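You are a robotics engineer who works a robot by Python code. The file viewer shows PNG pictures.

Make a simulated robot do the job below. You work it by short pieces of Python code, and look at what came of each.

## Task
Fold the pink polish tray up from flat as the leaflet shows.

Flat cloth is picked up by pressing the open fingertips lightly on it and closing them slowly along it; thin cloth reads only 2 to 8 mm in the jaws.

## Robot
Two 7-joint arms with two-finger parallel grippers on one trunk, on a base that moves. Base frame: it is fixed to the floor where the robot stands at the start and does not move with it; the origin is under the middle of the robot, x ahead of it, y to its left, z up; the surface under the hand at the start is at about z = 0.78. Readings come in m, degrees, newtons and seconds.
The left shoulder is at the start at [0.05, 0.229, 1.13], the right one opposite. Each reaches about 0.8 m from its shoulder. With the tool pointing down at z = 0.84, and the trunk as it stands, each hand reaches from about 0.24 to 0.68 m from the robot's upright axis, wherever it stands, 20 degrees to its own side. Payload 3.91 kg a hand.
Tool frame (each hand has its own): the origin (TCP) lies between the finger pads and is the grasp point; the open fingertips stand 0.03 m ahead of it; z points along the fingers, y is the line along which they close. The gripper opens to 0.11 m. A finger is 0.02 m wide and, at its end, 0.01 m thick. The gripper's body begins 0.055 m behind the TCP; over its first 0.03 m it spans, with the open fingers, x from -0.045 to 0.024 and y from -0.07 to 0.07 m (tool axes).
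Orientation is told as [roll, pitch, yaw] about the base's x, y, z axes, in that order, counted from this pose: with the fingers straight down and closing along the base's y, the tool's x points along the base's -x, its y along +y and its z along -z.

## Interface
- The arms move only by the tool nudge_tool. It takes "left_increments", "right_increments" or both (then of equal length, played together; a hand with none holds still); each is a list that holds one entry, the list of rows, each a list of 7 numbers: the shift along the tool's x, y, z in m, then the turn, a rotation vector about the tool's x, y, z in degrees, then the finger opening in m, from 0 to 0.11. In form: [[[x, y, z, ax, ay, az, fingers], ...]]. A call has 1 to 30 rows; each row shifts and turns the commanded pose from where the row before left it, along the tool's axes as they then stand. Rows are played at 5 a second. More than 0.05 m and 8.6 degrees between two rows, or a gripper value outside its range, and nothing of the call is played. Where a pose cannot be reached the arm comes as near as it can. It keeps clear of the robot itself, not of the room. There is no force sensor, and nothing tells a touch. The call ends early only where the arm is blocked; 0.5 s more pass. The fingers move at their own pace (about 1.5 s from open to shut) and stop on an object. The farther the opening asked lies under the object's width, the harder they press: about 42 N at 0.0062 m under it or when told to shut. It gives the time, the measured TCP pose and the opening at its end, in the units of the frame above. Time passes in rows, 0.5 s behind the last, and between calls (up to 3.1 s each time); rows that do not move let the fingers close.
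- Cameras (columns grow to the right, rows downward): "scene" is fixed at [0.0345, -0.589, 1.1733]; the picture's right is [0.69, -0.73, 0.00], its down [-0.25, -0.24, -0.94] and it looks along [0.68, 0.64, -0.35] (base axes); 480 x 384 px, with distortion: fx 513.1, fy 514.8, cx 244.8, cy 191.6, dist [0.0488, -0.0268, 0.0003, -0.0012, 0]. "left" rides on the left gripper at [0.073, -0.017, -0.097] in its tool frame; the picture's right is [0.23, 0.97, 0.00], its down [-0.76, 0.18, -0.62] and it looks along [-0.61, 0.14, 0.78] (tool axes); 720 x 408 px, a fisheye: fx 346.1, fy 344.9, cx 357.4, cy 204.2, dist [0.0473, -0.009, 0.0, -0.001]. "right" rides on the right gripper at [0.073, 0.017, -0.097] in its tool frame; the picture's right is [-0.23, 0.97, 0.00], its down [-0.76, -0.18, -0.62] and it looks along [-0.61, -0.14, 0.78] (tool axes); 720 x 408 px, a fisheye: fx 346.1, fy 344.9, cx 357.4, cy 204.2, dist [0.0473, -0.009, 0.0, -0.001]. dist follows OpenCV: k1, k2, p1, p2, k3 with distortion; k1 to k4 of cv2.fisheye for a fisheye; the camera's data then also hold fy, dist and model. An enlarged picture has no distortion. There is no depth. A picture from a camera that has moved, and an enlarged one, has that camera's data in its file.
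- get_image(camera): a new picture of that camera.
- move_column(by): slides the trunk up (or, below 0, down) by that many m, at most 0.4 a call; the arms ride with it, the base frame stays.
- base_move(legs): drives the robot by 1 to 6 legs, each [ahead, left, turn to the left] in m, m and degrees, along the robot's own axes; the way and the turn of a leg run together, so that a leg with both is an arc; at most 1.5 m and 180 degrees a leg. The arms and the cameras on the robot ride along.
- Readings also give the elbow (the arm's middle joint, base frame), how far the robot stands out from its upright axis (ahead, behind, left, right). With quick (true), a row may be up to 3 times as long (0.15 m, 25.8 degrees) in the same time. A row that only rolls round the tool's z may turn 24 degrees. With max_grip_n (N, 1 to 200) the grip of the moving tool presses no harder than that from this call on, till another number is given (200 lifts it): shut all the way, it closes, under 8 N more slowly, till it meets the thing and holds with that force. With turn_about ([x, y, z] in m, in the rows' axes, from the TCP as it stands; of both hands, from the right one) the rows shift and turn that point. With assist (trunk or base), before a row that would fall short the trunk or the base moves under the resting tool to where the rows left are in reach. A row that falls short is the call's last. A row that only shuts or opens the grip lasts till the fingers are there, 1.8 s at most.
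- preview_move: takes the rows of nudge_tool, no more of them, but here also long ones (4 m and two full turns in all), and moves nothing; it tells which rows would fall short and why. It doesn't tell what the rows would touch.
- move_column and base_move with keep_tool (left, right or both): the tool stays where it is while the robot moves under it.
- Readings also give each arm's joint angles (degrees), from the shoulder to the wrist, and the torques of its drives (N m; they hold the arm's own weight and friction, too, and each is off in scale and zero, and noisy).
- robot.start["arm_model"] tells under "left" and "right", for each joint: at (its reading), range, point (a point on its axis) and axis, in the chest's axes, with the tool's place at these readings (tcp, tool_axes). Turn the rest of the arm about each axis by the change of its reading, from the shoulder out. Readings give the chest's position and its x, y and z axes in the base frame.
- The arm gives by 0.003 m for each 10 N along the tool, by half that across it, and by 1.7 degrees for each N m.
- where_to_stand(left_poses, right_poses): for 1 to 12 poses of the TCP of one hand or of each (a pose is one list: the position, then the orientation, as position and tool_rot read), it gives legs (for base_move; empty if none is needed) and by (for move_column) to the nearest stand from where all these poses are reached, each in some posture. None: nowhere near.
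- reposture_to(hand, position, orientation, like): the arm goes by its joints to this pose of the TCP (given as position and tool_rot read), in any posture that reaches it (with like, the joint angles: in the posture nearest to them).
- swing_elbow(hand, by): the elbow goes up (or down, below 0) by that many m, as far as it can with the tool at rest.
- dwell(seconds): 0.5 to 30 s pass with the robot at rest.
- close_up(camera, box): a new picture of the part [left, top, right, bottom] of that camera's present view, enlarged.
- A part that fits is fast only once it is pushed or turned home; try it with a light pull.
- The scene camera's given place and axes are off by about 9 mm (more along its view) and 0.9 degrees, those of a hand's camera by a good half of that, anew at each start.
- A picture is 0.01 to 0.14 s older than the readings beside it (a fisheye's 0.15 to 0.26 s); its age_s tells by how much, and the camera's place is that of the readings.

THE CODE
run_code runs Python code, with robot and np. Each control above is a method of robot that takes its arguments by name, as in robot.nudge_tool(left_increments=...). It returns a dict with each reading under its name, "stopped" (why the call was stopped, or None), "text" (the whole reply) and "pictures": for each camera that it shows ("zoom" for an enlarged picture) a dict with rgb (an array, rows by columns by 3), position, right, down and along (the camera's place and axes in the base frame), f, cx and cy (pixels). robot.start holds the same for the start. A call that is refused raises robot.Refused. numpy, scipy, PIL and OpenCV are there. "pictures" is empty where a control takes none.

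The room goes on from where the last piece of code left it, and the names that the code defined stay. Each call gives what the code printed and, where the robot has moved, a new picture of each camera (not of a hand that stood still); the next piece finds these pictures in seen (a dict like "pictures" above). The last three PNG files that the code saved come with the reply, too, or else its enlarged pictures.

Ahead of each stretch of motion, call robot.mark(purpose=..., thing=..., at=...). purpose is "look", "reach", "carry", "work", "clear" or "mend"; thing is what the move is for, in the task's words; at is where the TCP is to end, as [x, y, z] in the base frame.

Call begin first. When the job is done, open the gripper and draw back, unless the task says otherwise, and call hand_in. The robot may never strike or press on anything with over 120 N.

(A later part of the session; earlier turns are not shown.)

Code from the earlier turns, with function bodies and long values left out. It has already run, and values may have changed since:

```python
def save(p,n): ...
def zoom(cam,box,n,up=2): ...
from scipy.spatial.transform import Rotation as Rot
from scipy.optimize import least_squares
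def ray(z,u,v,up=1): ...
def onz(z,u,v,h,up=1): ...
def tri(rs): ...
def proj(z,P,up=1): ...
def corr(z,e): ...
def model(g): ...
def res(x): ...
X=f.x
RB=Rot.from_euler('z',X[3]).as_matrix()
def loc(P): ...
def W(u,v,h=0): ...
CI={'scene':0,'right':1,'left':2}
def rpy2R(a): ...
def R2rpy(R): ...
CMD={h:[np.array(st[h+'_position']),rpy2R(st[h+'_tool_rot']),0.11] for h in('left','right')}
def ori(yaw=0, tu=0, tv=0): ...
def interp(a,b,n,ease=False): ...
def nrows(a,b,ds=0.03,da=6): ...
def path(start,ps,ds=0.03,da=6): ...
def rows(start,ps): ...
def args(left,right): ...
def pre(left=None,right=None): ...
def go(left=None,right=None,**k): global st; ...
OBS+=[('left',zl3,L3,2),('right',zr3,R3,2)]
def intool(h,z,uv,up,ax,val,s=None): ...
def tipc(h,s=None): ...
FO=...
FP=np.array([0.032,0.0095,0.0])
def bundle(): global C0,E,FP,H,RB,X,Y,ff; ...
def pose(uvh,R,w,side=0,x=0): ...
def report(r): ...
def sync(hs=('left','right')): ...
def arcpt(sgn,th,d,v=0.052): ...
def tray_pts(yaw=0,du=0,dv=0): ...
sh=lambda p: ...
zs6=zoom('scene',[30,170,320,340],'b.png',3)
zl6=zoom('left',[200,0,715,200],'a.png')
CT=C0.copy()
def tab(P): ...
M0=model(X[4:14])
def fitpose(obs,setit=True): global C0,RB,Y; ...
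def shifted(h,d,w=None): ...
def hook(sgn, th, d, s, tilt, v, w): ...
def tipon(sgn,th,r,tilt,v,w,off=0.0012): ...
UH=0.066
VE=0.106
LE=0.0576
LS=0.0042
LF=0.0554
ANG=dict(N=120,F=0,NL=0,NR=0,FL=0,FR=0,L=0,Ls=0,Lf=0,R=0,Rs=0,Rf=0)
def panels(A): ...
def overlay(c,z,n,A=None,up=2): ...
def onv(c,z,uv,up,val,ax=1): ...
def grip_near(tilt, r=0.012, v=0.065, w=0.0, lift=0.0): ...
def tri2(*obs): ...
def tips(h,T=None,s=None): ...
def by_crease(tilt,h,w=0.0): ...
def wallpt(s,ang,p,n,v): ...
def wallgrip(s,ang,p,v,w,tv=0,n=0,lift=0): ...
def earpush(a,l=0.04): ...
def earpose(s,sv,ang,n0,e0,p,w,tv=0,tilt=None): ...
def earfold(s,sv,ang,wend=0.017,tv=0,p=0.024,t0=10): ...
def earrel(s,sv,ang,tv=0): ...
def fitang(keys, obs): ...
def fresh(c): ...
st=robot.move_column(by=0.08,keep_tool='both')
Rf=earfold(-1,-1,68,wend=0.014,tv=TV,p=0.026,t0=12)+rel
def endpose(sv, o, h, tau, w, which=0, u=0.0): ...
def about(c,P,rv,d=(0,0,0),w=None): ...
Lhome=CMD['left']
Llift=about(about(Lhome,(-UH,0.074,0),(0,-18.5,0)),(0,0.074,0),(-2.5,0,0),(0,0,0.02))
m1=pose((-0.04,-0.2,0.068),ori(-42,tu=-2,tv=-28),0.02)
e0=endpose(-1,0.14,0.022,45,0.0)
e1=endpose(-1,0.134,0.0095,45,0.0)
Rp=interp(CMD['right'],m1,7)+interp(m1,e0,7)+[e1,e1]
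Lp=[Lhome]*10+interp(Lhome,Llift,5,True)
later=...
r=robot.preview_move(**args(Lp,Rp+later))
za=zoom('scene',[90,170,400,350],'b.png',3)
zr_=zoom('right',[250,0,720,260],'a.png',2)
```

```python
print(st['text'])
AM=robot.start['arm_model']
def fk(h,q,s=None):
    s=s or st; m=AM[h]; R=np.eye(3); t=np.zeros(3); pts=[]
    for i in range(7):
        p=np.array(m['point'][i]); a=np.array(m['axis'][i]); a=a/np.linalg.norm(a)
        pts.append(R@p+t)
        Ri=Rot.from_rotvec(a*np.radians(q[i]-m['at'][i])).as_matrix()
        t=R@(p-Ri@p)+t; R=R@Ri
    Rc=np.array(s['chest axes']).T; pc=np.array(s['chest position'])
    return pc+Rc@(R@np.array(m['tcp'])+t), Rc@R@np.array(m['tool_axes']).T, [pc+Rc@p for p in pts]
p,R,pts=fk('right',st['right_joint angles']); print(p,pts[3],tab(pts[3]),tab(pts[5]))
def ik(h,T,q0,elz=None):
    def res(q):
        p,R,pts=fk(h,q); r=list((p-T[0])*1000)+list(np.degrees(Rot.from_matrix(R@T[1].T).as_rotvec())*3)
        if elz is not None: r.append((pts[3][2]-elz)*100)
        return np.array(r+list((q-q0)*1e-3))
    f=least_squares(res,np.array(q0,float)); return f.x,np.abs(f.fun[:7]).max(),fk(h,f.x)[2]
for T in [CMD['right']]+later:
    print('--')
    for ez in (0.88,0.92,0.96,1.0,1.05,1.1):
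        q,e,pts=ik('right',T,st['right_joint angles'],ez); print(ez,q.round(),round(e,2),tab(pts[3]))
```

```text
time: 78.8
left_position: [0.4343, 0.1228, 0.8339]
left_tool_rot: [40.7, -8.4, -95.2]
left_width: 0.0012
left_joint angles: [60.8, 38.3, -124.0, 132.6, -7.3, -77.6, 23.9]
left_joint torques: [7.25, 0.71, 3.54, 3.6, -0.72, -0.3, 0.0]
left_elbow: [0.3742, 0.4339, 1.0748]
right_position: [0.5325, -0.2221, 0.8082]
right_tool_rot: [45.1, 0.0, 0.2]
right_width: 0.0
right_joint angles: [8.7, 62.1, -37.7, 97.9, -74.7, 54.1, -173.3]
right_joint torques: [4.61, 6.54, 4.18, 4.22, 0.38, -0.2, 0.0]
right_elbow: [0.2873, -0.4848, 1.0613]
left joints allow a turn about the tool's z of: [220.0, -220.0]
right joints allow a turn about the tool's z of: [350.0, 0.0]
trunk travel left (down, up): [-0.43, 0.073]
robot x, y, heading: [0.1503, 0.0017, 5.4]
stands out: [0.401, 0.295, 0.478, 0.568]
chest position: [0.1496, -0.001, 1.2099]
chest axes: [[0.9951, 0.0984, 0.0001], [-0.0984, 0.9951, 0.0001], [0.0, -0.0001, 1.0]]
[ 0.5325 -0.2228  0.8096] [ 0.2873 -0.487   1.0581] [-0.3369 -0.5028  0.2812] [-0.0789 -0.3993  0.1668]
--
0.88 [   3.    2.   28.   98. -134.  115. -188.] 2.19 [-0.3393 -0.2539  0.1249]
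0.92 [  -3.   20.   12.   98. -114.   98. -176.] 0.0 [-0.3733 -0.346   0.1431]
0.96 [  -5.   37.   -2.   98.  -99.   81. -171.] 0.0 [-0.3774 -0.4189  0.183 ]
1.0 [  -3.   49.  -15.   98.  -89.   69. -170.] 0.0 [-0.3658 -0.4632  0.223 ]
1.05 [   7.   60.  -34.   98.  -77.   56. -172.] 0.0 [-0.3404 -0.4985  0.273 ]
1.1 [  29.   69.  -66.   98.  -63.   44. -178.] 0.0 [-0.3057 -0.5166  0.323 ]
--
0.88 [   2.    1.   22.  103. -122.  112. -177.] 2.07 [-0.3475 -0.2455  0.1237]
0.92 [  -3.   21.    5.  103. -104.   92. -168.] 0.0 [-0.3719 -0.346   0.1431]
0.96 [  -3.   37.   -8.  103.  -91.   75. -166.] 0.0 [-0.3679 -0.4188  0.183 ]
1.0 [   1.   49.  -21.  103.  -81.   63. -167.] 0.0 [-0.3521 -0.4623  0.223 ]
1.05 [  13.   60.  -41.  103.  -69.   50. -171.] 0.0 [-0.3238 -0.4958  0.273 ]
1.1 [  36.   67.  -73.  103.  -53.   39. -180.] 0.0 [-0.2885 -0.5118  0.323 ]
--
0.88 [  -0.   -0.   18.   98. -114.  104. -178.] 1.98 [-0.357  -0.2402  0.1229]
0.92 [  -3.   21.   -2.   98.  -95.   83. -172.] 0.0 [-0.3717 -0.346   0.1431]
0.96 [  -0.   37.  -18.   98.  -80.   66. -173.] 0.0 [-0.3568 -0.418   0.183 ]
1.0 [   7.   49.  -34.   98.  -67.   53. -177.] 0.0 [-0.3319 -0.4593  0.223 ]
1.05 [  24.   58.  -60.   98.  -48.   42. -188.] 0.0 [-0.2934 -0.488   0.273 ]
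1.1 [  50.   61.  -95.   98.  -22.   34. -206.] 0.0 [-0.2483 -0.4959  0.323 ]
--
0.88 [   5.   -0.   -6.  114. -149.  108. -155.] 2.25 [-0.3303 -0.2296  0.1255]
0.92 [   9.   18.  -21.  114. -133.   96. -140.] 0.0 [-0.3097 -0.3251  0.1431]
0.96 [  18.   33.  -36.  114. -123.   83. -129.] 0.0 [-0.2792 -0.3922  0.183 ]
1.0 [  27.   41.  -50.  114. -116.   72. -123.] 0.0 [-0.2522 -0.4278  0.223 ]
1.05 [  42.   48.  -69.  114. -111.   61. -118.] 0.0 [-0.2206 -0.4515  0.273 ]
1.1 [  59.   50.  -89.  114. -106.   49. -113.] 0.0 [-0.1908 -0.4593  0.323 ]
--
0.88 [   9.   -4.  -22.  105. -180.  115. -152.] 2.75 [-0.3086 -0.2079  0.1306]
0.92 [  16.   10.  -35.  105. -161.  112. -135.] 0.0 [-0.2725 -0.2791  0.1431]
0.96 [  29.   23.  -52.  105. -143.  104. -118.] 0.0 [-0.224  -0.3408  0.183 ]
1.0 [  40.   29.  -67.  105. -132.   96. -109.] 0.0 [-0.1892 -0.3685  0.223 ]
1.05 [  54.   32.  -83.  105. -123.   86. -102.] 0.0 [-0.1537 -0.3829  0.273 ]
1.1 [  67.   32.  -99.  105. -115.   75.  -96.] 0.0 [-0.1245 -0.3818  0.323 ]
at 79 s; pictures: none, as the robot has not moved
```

```python
def endpose(sv,o,h,tau,w,which=0,u=0.0,pitch=0):
    return pose((u,sv*(VE+o),h),ori(0,tv=sv*tau)@Rot.from_euler('y',pitch,degrees=True).as_matrix(),w,-sv*which)
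for pt in(-12,-6,0,6,12):
    for a in[(0.11,0.01,45,0),(0.012,0.076,65,0.06,1)]:
        T=endpose(-1,*a,pitch=pt)
        out=[]
        for ez in(0.98,1.02,1.06):
            q,e,pts=ik('right',T,st['right_joint angles'],ez); out.append(q[4:].round())
        print(pt,a[2],(RB.T@T[1][:,2]).round(2),out)
print('RtN',tri2(('scene',za,(722,759),3),('right',zr_,(281,824),2)))
print('endN',tri2(('scene',za,(567,701),3),('right',zr_,(423,735),2)))
print('endF',tri2(('scene',za,(858,552),3),('right',zr_,(423,1194),2)))
print('tabF',tri2(('scene',za,(916,654),3),('right',zr_,(321,1189),2)))
```

```text
-12 45 [ 0.21  0.69 -0.69] [array([-101.,   59., -165.]), array([ -94.,   47., -163.]), array([ -86.,   36., -163.])]
-12 65 [ 0.21  0.89 -0.41] [array([ -79.,   45., -173.]), array([ -65.,   33., -179.]), array([ -43.,   23., -194.])]
-6 45 [ 0.1  0.7 -0.7] [array([ -98.,   66., -166.]), array([ -90.,   54., -165.]), array([ -81.,   43., -166.])]
-6 65 [ 0.1   0.9  -0.42] [array([ -76.,   52., -174.]), array([ -62.,   41., -180.]), array([ -44.,   32., -192.])]
0 45 [ 0.    0.71 -0.71] [array([ -95.,   72., -167.]), array([ -86.,   60., -167.]), array([ -76.,   50., -169.])]
0 65 [ 0.    0.91 -0.42] [array([ -74.,   59., -175.]), array([ -60.,   48., -181.]), array([ -44.,   40., -190.])]
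6 45 [-0.1  0.7 -0.7] [array([ -93.,   78., -168.]), array([ -83.,   67., -168.]), array([ -72.,   57., -171.])]
6 65 [-0.1   0.9  -0.42] [array([ -72.,   66., -176.]), array([ -58.,   56., -181.]), array([ -43.,   47., -190.])]
12 45 [-0.21  0.69 -0.69] [array([ -91.,   84., -169.]), array([ -80.,   73., -170.]), array([ -69.,   63., -173.])]
12 65 [-0.21  0.89 -0.41] [array([ -70.,   73., -177.]), array([ -57.,   63., -182.]), array([ -42.,   55., -190.])]
RtN (array([-0.0657, -0.2231,  0.0343]), array([1.5, 1.5]))
endN (array([-0.0718, -0.1658,  0.0312]), array([1.1, 1.1]))
endF (array([ 0.0453, -0.179 ,  0.0404]), array([0.6, 0.6]))
tabF (array([ 0.0016, -0.2389,  0.0466]), array([1., 1.]))
at 79 s; pictures: none, as the robot has not moved
```

```python
def endpose(sv,o,h,tau,w,which=0,u=0.0,roll=None):
    if roll is None: roll=-sv*6*np.clip((tau-35)/20,0,1)
    return pose((u,sv*(VE+o),h),ori(0,tv=sv*tau)@Rot.from_euler('z',roll,degrees=True).as_matrix(),w,-sv*which)
sync(['right'])
Rp=interp(CMD['right'],endpose(-1,0.1145,0.009,45,0.0),3,True)
Lp=[CMD['left']]*2+interp(CMD['left'],Lhome,5,True)
Lp+=[[Lhome[0],Lhome[1],0.012],wallgrip(-1,68,0.03,0.073,0.026,tv=7),pose(wallpt(-1,68,0.052,0.003,0.074),ori(-90,tu=-15,tv=5),0.038),pose(wallpt(-1,68,0.074,0.008,0.076),ori(-90,tu=-8,tv=3),0.05)]
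top=pose((0,0.1115,0.074),ori(-90),0.094)
Lp+=interp(Lp[-1],pose((-0.05,0.088,0.078),ori(-90,tu=-2),0.074),2)
Lp+=interp(Lp[-1],top,3)+[top]
r=robot.preview_move(**args(Lp,Rp)); print(r['text'])
if r['text'].startswith('every'):
    robot.mark(purpose='reach',thing='left ears of the tray, to hold it',at=list(map(float,top[0])))
    go(Lp,Rp)
    za=zoom('scene',[60,150,350,340],'b.png',2); ANG.update(R=8,Rs=4,Rf=4,N=68,F=68); overlay('scene',za,'b.png',up=3)
    overlay('left',fresh('left'),'a.png')
```

```text
every row is in reach
t 82.6 stopped None
left tip- [-0.0445  0.1111  0.0736] tip+ [0.05   0.1109 0.0735] err mm [ 2.8 -0.5 -0.5] rot err [ 0.   0.1 -0.1] w 0.0945
   q [83.7, 34.2, -108.2, 108.2, 77.7, -71.2, -18.7] tq [11.59, -0.26, 5.57, 1.01, -0.07, -0.13, 0.03]
right tip- [ 0.0011 -0.22    0.011 ] tip+ [ 0.0011 -0.22    0.011 ] err mm [1.1 0.5 2. ] rot err [-0.1  0.1 -0.2] w 0.0
   q [10.7, 60.3, -39.8, 99.8, -78.6, 52.9, -165.3] tq [4.58, 5.71, 4.26, 4.49, 0.39, -0.17, -0.01]
at 83 s; pictures: scene, right, left, b.png, a.png
```

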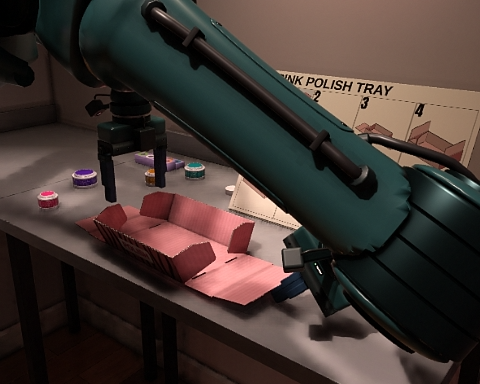

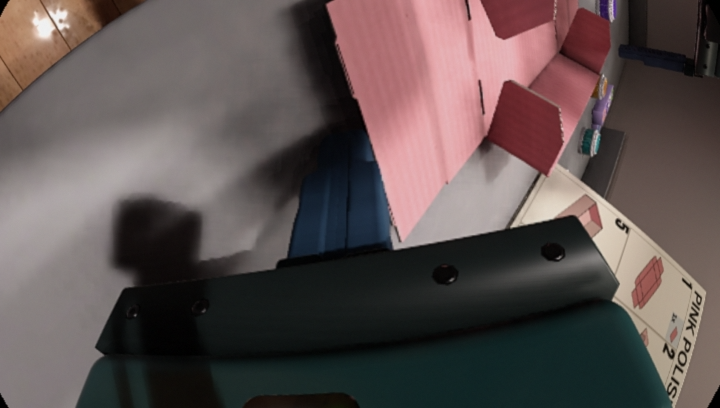

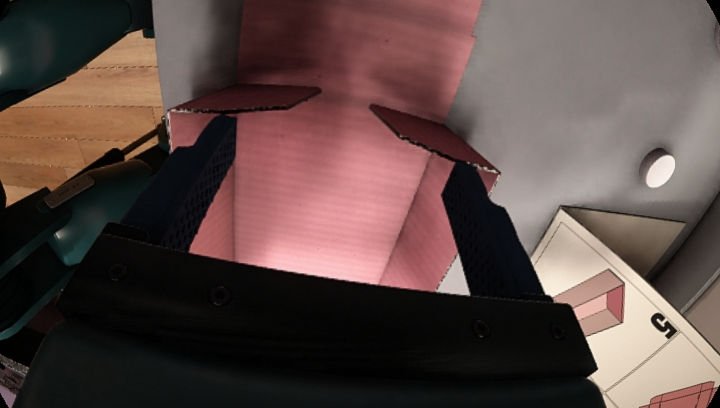

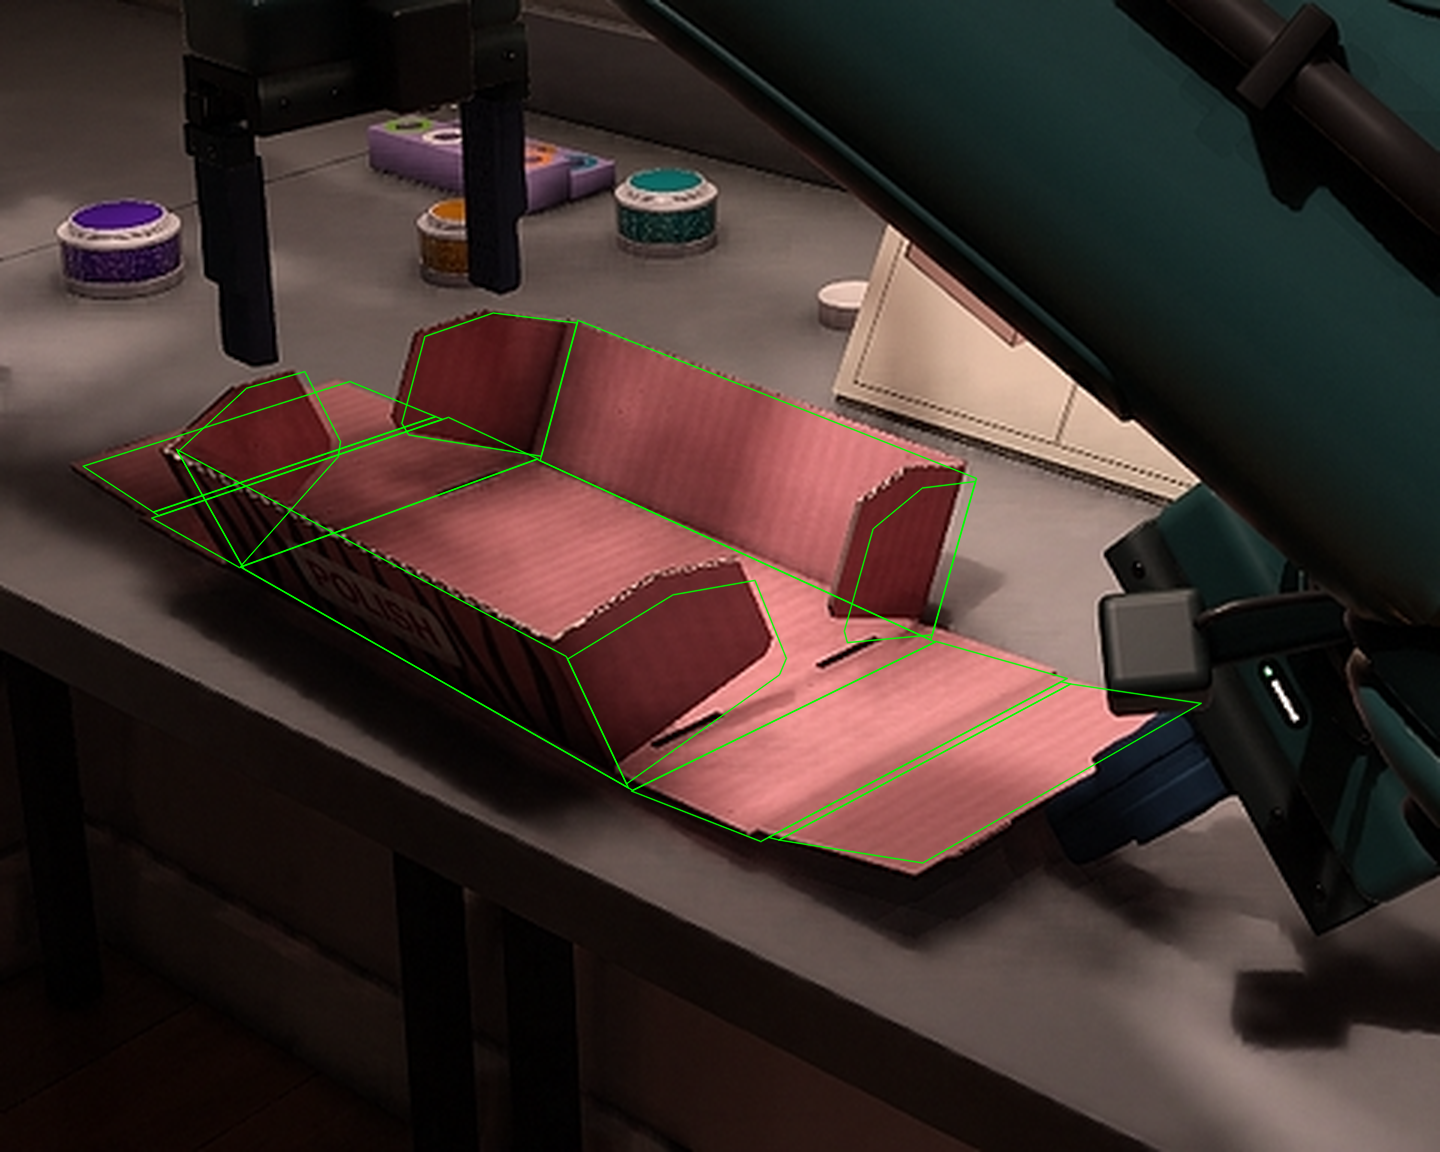

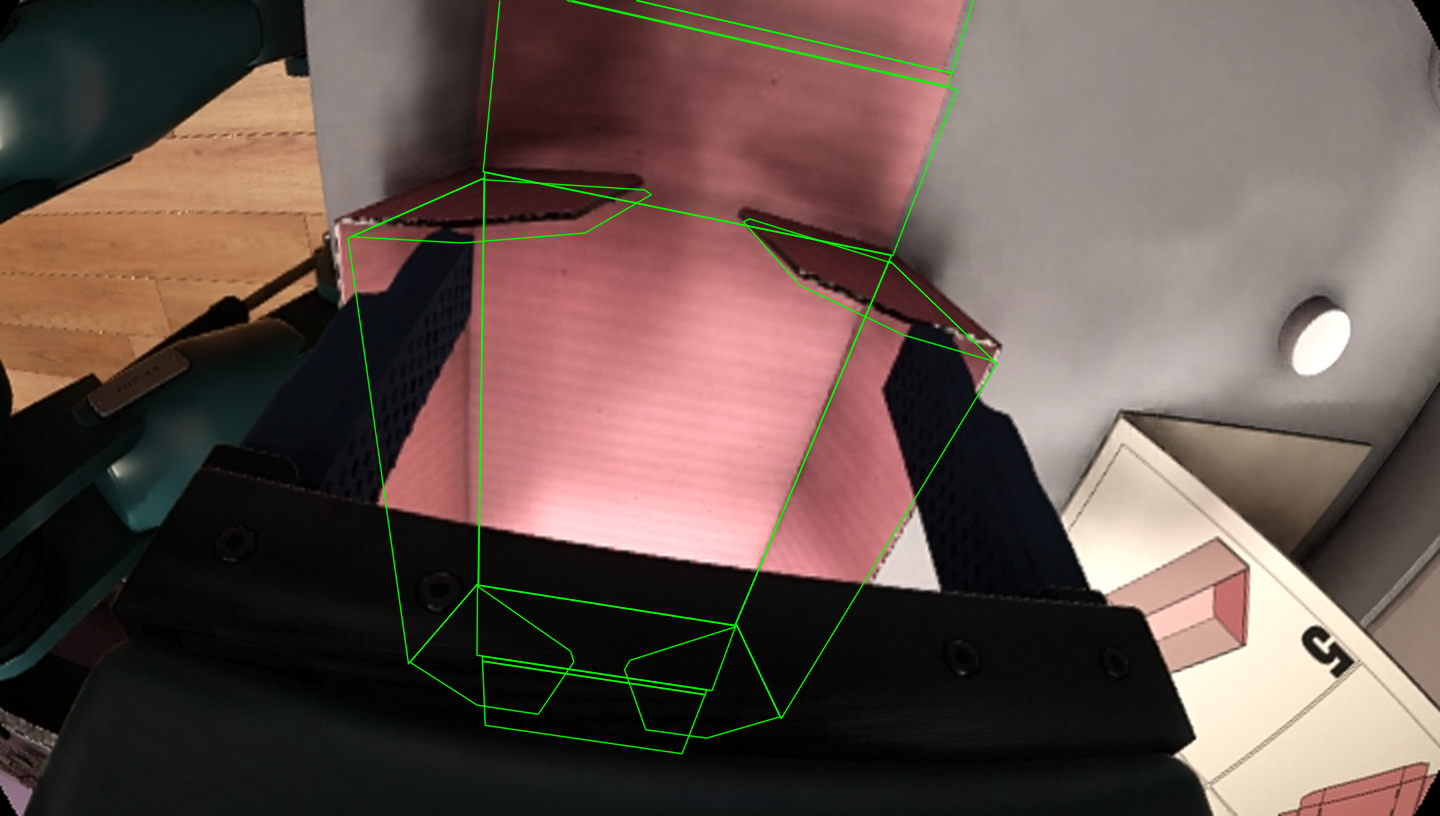

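```python
sync()
Lp=interp(CMD['left'],pose((-0.002,0.06,0.066),ori(-90),0.08),3)+[pose((-0.002,v,h),ori(-90),0.07) for v,h in[(0.048,0.048),(0.042,0.026),(0.04,0.010),(0.04,0.001),(0.04,-0.005),(0.04,-0.009),(0.04,-0.009)]]
robot.mark(purpose='reach',thing='base of the tray, to hold it',at=list(map(float,Lp[-1][0])))
go(Lp)
za=zoom('scene',[60,150,350,340],'b.png',3)
zr_=zoom('right',[250,0,720,260],'a.png',2)
```

```text
t 84.7 stopped None
left tip- [-0.038   0.0418  0.0003] tip+ [0.0315 0.0422 0.0002] err mm [-1.2  1.8  9.2] rot err [0.3 0.1 0.4] w 0.0695
   q [74.4, 19.5, -110.5, 96.0, 71.2, -67.3, -12.1] tq [4.12, -2.03, 0.8, -1.18, -0.46, 1.54, -0.05]
right tip- [ 0.     -0.2197  0.012 ] tip+ [ 0.     -0.2197  0.012 ] err mm [-1.1  0.4  1.1] rot err [-0.3 -0.1  0.1] w 0.0
   q [10.7, 60.2, -39.8, 99.7, -78.7, 52.9, -165.4] tq [4.33, 5.14, 3.82, 4.11, 0.35, -0.17, -0.02]
at 85 s; pictures: scene, left, b.png, a.png
```

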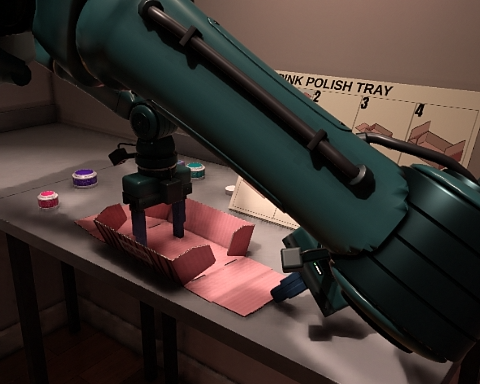

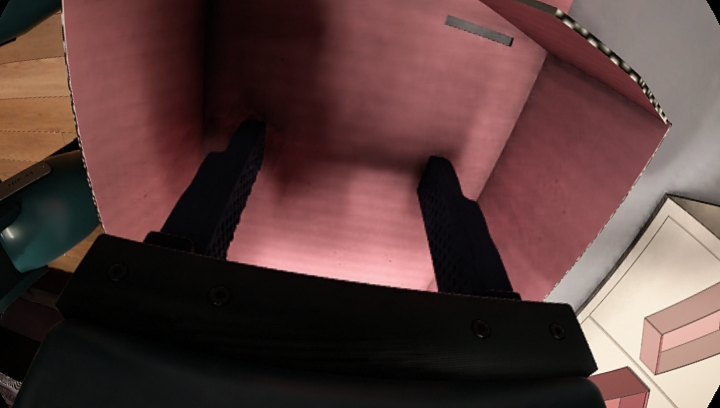

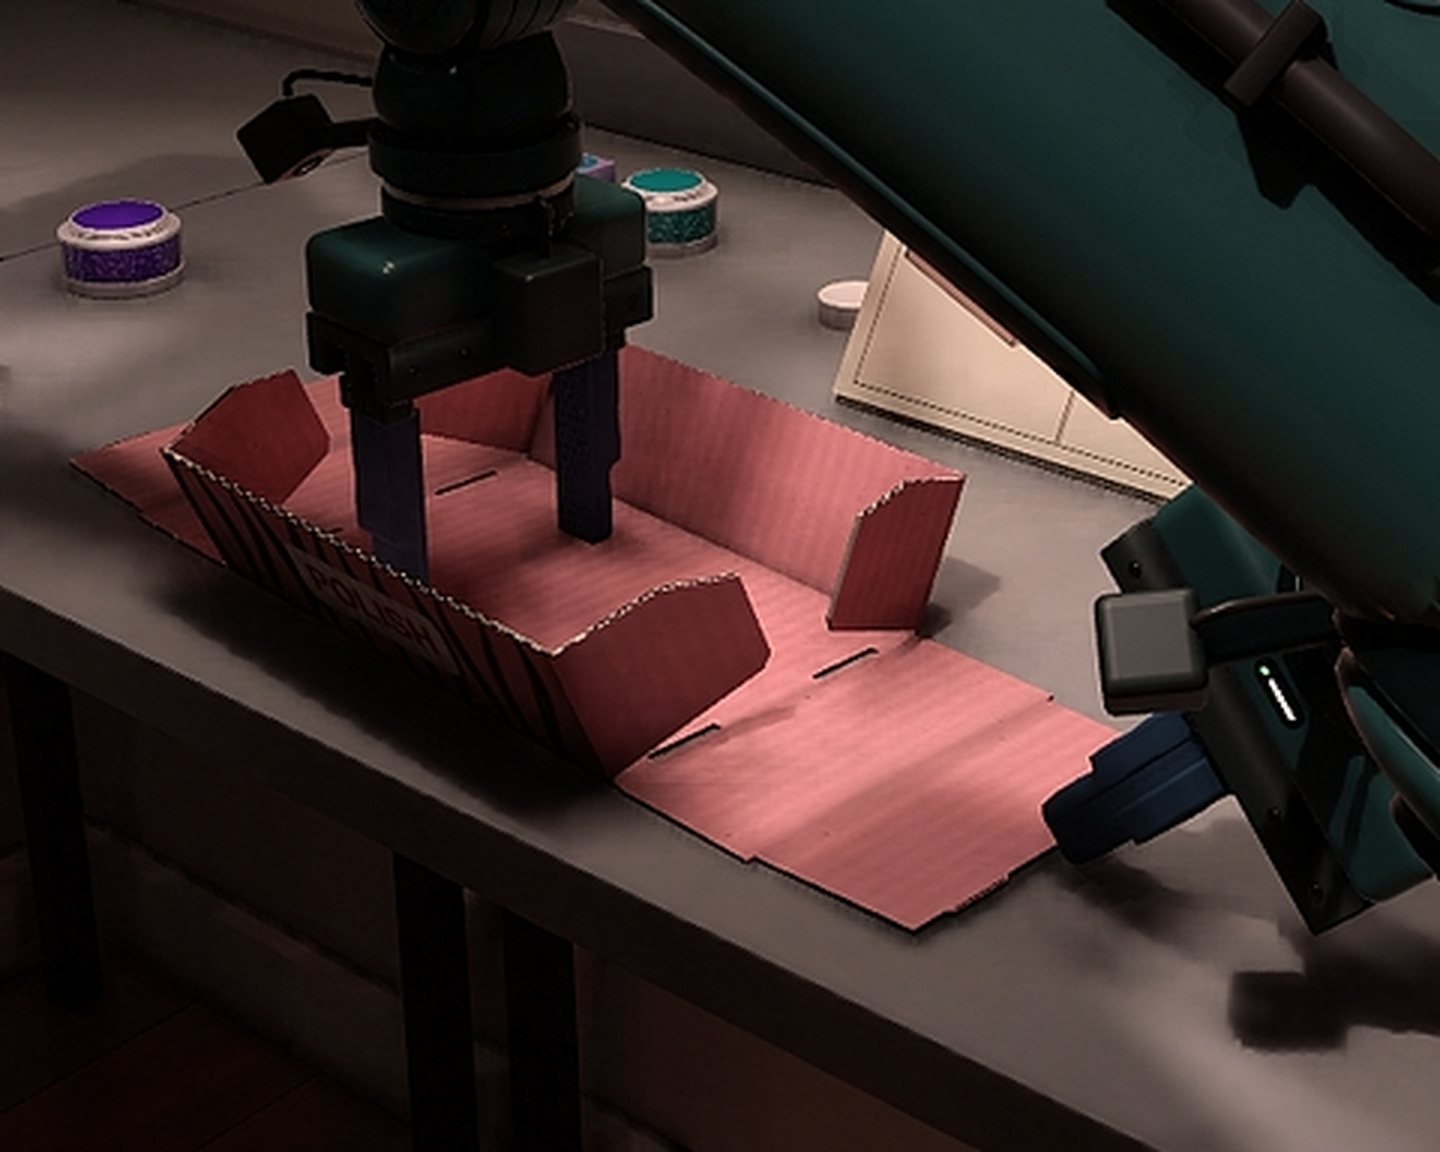

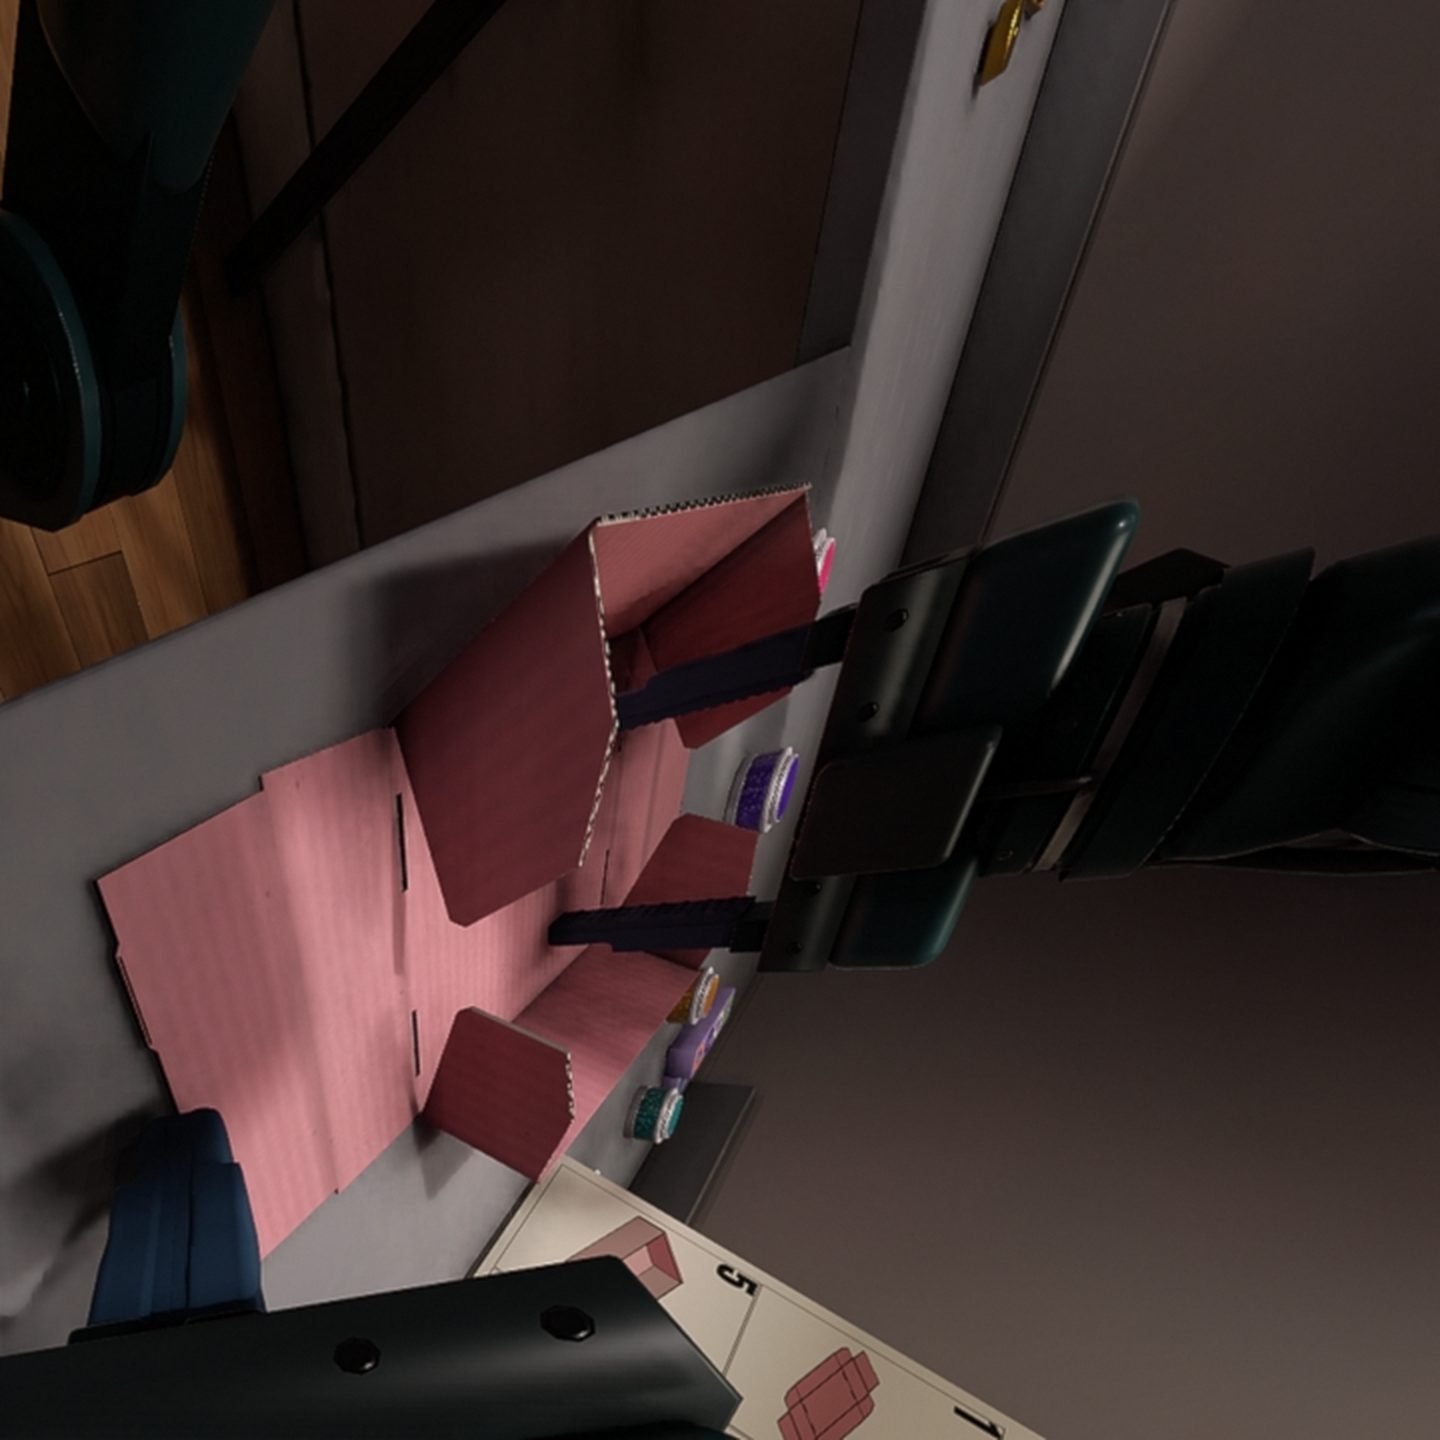

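```python
M0.update(eRN=(-0.0668,-0.1636),eRF=(0.0668,-0.1636),eLN=(-0.0668,0.1636),eLF=(0.0668,0.1636))
fitpose([('scene',za,dict(RtN=(914,928),LtN=(70,462),eRN=(748,860),eRF=(1054,697),FR=(918,635)),3),('right',zr_,dict(RtN=(96,881),eRN=(261,775),eRF=(337,1193)),2)])
report(st)
```

```text
pose [0.5322 0.0518] 0.11019559618504694 table uv [-0.0377  0.0078] res [ -8.   5.   1.  -2.  -7.  -3.  -7.  -4.  -3.  -4. -11.   3.  -6.   4.  -5.   3.]
t 84.7 stopped None
left tip- [-0.0372  0.034   0.0003] tip+ [0.0323 0.0344 0.0002] err mm [-1.2  1.8  9.2] rot err [0.3 0.1 0.4] w 0.0695
   q [74.4, 19.5, -110.5, 96.0, 71.2, -67.3, -12.1] tq [4.12, -2.03, 0.8, -1.18, -0.46, 1.54, -0.05]
right tip- [ 0.0009 -0.2275  0.012 ] tip+ [ 0.0009 -0.2275  0.012 ] err mm [-1.1  0.4  1.1] rot err [-0.3 -0.1  0.1] w 0.0
   q [10.7, 60.2, -39.8, 99.7, -78.7, 52.9, -165.4] tq [4.33, 5.14, 3.82, 4.11, 0.35, -0.17, -0.02]
at 85 s; pictures: none, as the robot has not moved
```

```python
EP=[[('scene',zs6,dict(NR=(779,742),NL=(369,528),FL=(667,412),RtN=(1099,880),RtF=(1358,712),LtF=(465,339),eFR1=(1292,603),eFR2=(1258,564)),3),
     ('left',zl6,dict(NL=(438,880),FL=(675,941),LtN=(763,161),LtF=(950,521),eFL1=(834,797),FwL=(734,957)),2)],
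    [('scene',za,dict(RtN=(914,928),LtN=(70,462),eRN=(748,860),eRF=(1054,697)),3),('right',zr_,dict(RtN=(96,881),eRN=(261,775),eRF=(337,1193)),2)]]
def model2(g):
    m=model(g); s=g[2]/0.2232; m.update(eRN=(-0.0668*s,-0.1636*s),eRF=(0.0668*s,-0.1636*s)); return m
FO2=FO+[('scene',za,st,'left',1,1,(558,531),3),('scene',za,st,'left',-1,1,(594,544),3)]
nO=len(OBS)
def res(x):
    cx,cy,h,yaw=x[:4]; m=model2(x[4:14]); r=[]
    tz,hw,dy=x[-3:]; r+=[(tz-0.03)/0.003,(hw-0.0095)/0.001,dy/0.0005]
    for c,z,s,hn,sx,sy,uv,up in FO2:
        P=np.array(s[hn+'_position'])+rpy2R(s[hn+'_tool_rot'])@np.array([sx*hw,sy*(s[hn+'_width']/2+dy),tz])
        r+=list((proj(corr(z,x[14+6*CI[c]:20+6*CI[c]]),P,up)[0]-uv)/3)
    for i in range(3):
        e=x[14+6*i:20+6*i]; s=1 if i==0 else 0.55
        r+=list(e[:3]/(0.005*s))+list(e[3:]/(np.radians(0.52)*s))
    al=[(o,(cx,cy,yaw)) for o in OBS]+[(o,x[-9+3*k:-6+3*k]) for k,ep in enumerate(EP) for o in ep]
    for j,((c,z,D,up),(a,b,yw)) in enumerate(al):
        n=x[32+6*j:38+6*j]; q=corr(z,x[14+6*CI[c]:20+6*CI[c]]+n); R=Rot.from_euler('z',yw).as_matrix()
        r+=list(n[:3]/(0.0006 if c!='scene' else 1e-5))+list(n[3:]/np.radians(0.1 if c!='scene' else 0.001))
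        P=np.array([np.array([a,b,h])+R@np.array([*m[k],0]) for k in D])
        r+=list(((proj(q,P,up)-np.array(list(D.values())))/1.5).ravel())
    return np.array(r)
f=least_squares(res,np.r_[X[:32],np.zeros(6*(nO+4)),0.531,0.047,0.046,0.532,0.05,0.002,FP],x_scale=0.01); x=f.x
print(x[:4],x[4:14]); print(x[14:32].reshape(3,6)); print(x[-9:],np.sqrt(np.mean(f.fun**2))); print(x[32:-9].reshape(-1,6)[:,:3]*1000); print(f.fun[3:3+2*len(FO2)].round(1)); print(f.fun[-26:].round(1))
```

```text
[0.57   0.048  0.7803 0.1032] [0.0674 0.104  0.223  0.0607 0.1225 0.1036 0.1054 0.1652 0.1189 0.1402]
[[-0.001  -0.0134  0.0072 -0.0062 -0.0042 -0.0131]
 [ 0.003   0.0018 -0.0049  0.0039  0.0052  0.0027]
 [ 0.0049 -0.0008 -0.0011  0.0007 -0.0028  0.0007]]
[0.5295 0.0453 0.0471 0.5319 0.0504 0.006  0.0312 0.0097 0.0005] 0.7990402996641149
[[ 0.0002 -0.0004  0.    ]
 [ 0.2294 -0.0742  0.296 ]
 [-0.0555 -0.1489 -0.3764]
 [ 0.2234 -0.7326 -1.0135]
 [ 0.2126  0.2092  0.1371]
 [ 0.791  -0.2317 -0.6288]
 [-0.7243 -0.3165  0.047 ]
 [-0.0002  0.0002  0.    ]
 [ 0.0668 -0.4061  1.3421]
 [-0.0002 -0.0001  0.    ]
 [-0.4556  0.7907  0.0619]]
[-0.2  1.1 -0.1  1.3  0.2  0.6 -0.3  0.5  0.6  0.3 -0.2  1.5  0.6 -0.3  0.6 -2.2 -1.3 -1.6 -1.3 -1.3  1.1  0.5  1.4  0.   0.5  0.7  0.6  0.8 -0.4 -0.7 -0.9
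  0.5]
[-0.  -0.   0.   0.  -0.   0.  -0.2  3.2  0.4  0.4 -0.2 -1.9 -1.1 -2.4 -0.8  1.3  0.1 -0.6 -0.  -0.  -1.6  0.2  1.1  0.6  0.5  0. ]
at 85 s; pictures: none, as the robot has not moved
```

```python
E={'scene':x[14:20],'right':x[20:26],'left':x[26:32]}; H=0.7801; TIP=0.0312
C0=np.array([x[-6],x[-5],H]); RB=Rot.from_euler('z',x[-4]).as_matrix(); Y=np.degrees(x[-4]); CT[2]=H
report(st)
def dv(a): a=np.radians(a); return np.array([np.cos(a),np.sin(a)])
def chain(th,ps,s):
    c1=np.array([0,-0.00075])+LE*dv(th); c2=c1+LS*dv(th+ps/2); return c2+s*dv(th+ps)
def ax(tau): t=np.radians(tau); return np.array([-np.sin(t),-np.cos(t)]),np.array([-np.cos(t),np.sin(t)])
def post_edge(sv,th,ps,tau,depth,u,w=0.0,inter=0.0):
    z,y=ax(tau); Ed=chain(th,ps,LF-inter)+0.00075*dv(th+ps-90)
    U=Ed+(depth+0.003)*z-0.010*y
    return endpose(sv,*U,tau,w,1,u)
def post_face(sv,th,ps,tau,s,u,w=0.0):
    z,y=ax(tau); n=dv(th+ps-90); P=chain(th,ps,s)+0.00075*n
    if th+ps<180-tau: U=P+0.003*n-0.007*y+0.003*z
    else: U=P
    return endpose(sv,*U,tau,w,1,u)
VG=0.055
up1=shifted('left',(0,0.001,0.014))
Lp=[up1]+interp(up1,pose((-0.006,0.042,0.058),ori(-90,tu=-2),0.056),2)
Lp+=interp(Lp[-1],pose((-0.045,0.05,0.07),ori(-90,tu=-7),0.042),2)
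Lp+=interp(Lp[-1],pose(wallpt(-1,68,0.064,0.002,VG),ori(-90,tu=-13),0.036),2)
Lp+=interp(Lp[-1],wallgrip(-1,68,0.022,VG,0.026),3)+[wallgrip(-1,68,0.015,VG,w) for w in(0.014,0.0,0.0)]
Lhome=Lp[-1]
Llift=about(about(Lhome,(-UH,VG,0),(0,-16.5,0)),(0,VG,0),(-2.5,0,0),(0,0,0.02))
Lp+=interp(Lhome,Llift,4,True)+[Llift]
sync(['right'])
Rp=[CMD['right']]*8+interp(CMD['right'],endpose(-1,0.135,0.0085,45,0.0,u=-0.011),3,True)
r=robot.preview_move(**args(Lp,Rp)); print(r['text'])
if r['text'].startswith('every'):
    robot.mark(purpose='mend',thing='right end of the tray, lifted again to get under its flap',at=list(map(float,Llift[0])))
    go(Lp,Rp,max_grip_n=40)
    za=zoom('scene',[90,170,400,350],'b.png',3)
    zr_=zoom('right',[250,0,720,260],'a.png',2)
```

```text
t 84.7 stopped None
left tip- [-0.0368  0.0355 -0.    ] tip+ [ 0.0327  0.0357 -0.0002] err mm [-1.2  1.8  9.2] rot err [0.3 0.1 0.4] w 0.0695
   q [74.4, 19.5, -110.5, 96.0, 71.2, -67.3, -12.1] tq [4.12, -2.03, 0.8, -1.18, -0.46, 1.54, -0.05]
right tip- [ 0.0002 -0.2281  0.0108] tip+ [ 0.0002 -0.2281  0.0108] err mm [-1.1  0.4  1.1] rot err [-0.3 -0.1  0.1] w 0.0
   q [10.7, 60.2, -39.8, 99.7, -78.7, 52.9, -165.4] tq [4.33, 5.14, 3.82, 4.11, 0.35, -0.17, -0.02]
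every row is in reach
t 89.3 stopped None
left tip- [-0.0773  0.0559  0.0301] tip+ [-0.0766  0.0559  0.0306] err mm [-1.7  0.3 -0.6] rot err [ 0.2  0.2 -0. ] w 0.0009
   q [68.2, 24.0, -128.5, 130.6, 7.0, -89.7, 33.1] tq [8.17, -0.51, 3.89, 3.17, -0.49, -0.49, -0.05]
right tip- [-0.0104 -0.2418  0.0072] tip+ [-0.0104 -0.2418  0.0072] err mm [ 0.7 -0.8 -1.3] rot err [-0.2  0.1  0.2] w 0.0
   q [8.1, 62.7, -38.7, 100.6, -76.3, 52.3, -168.2] tq [4.06, 5.76, 3.76, 4.03, 0.41, -0.19, 0.01]
at 89 s; pictures: scene, right, left, b.png, a.png
```

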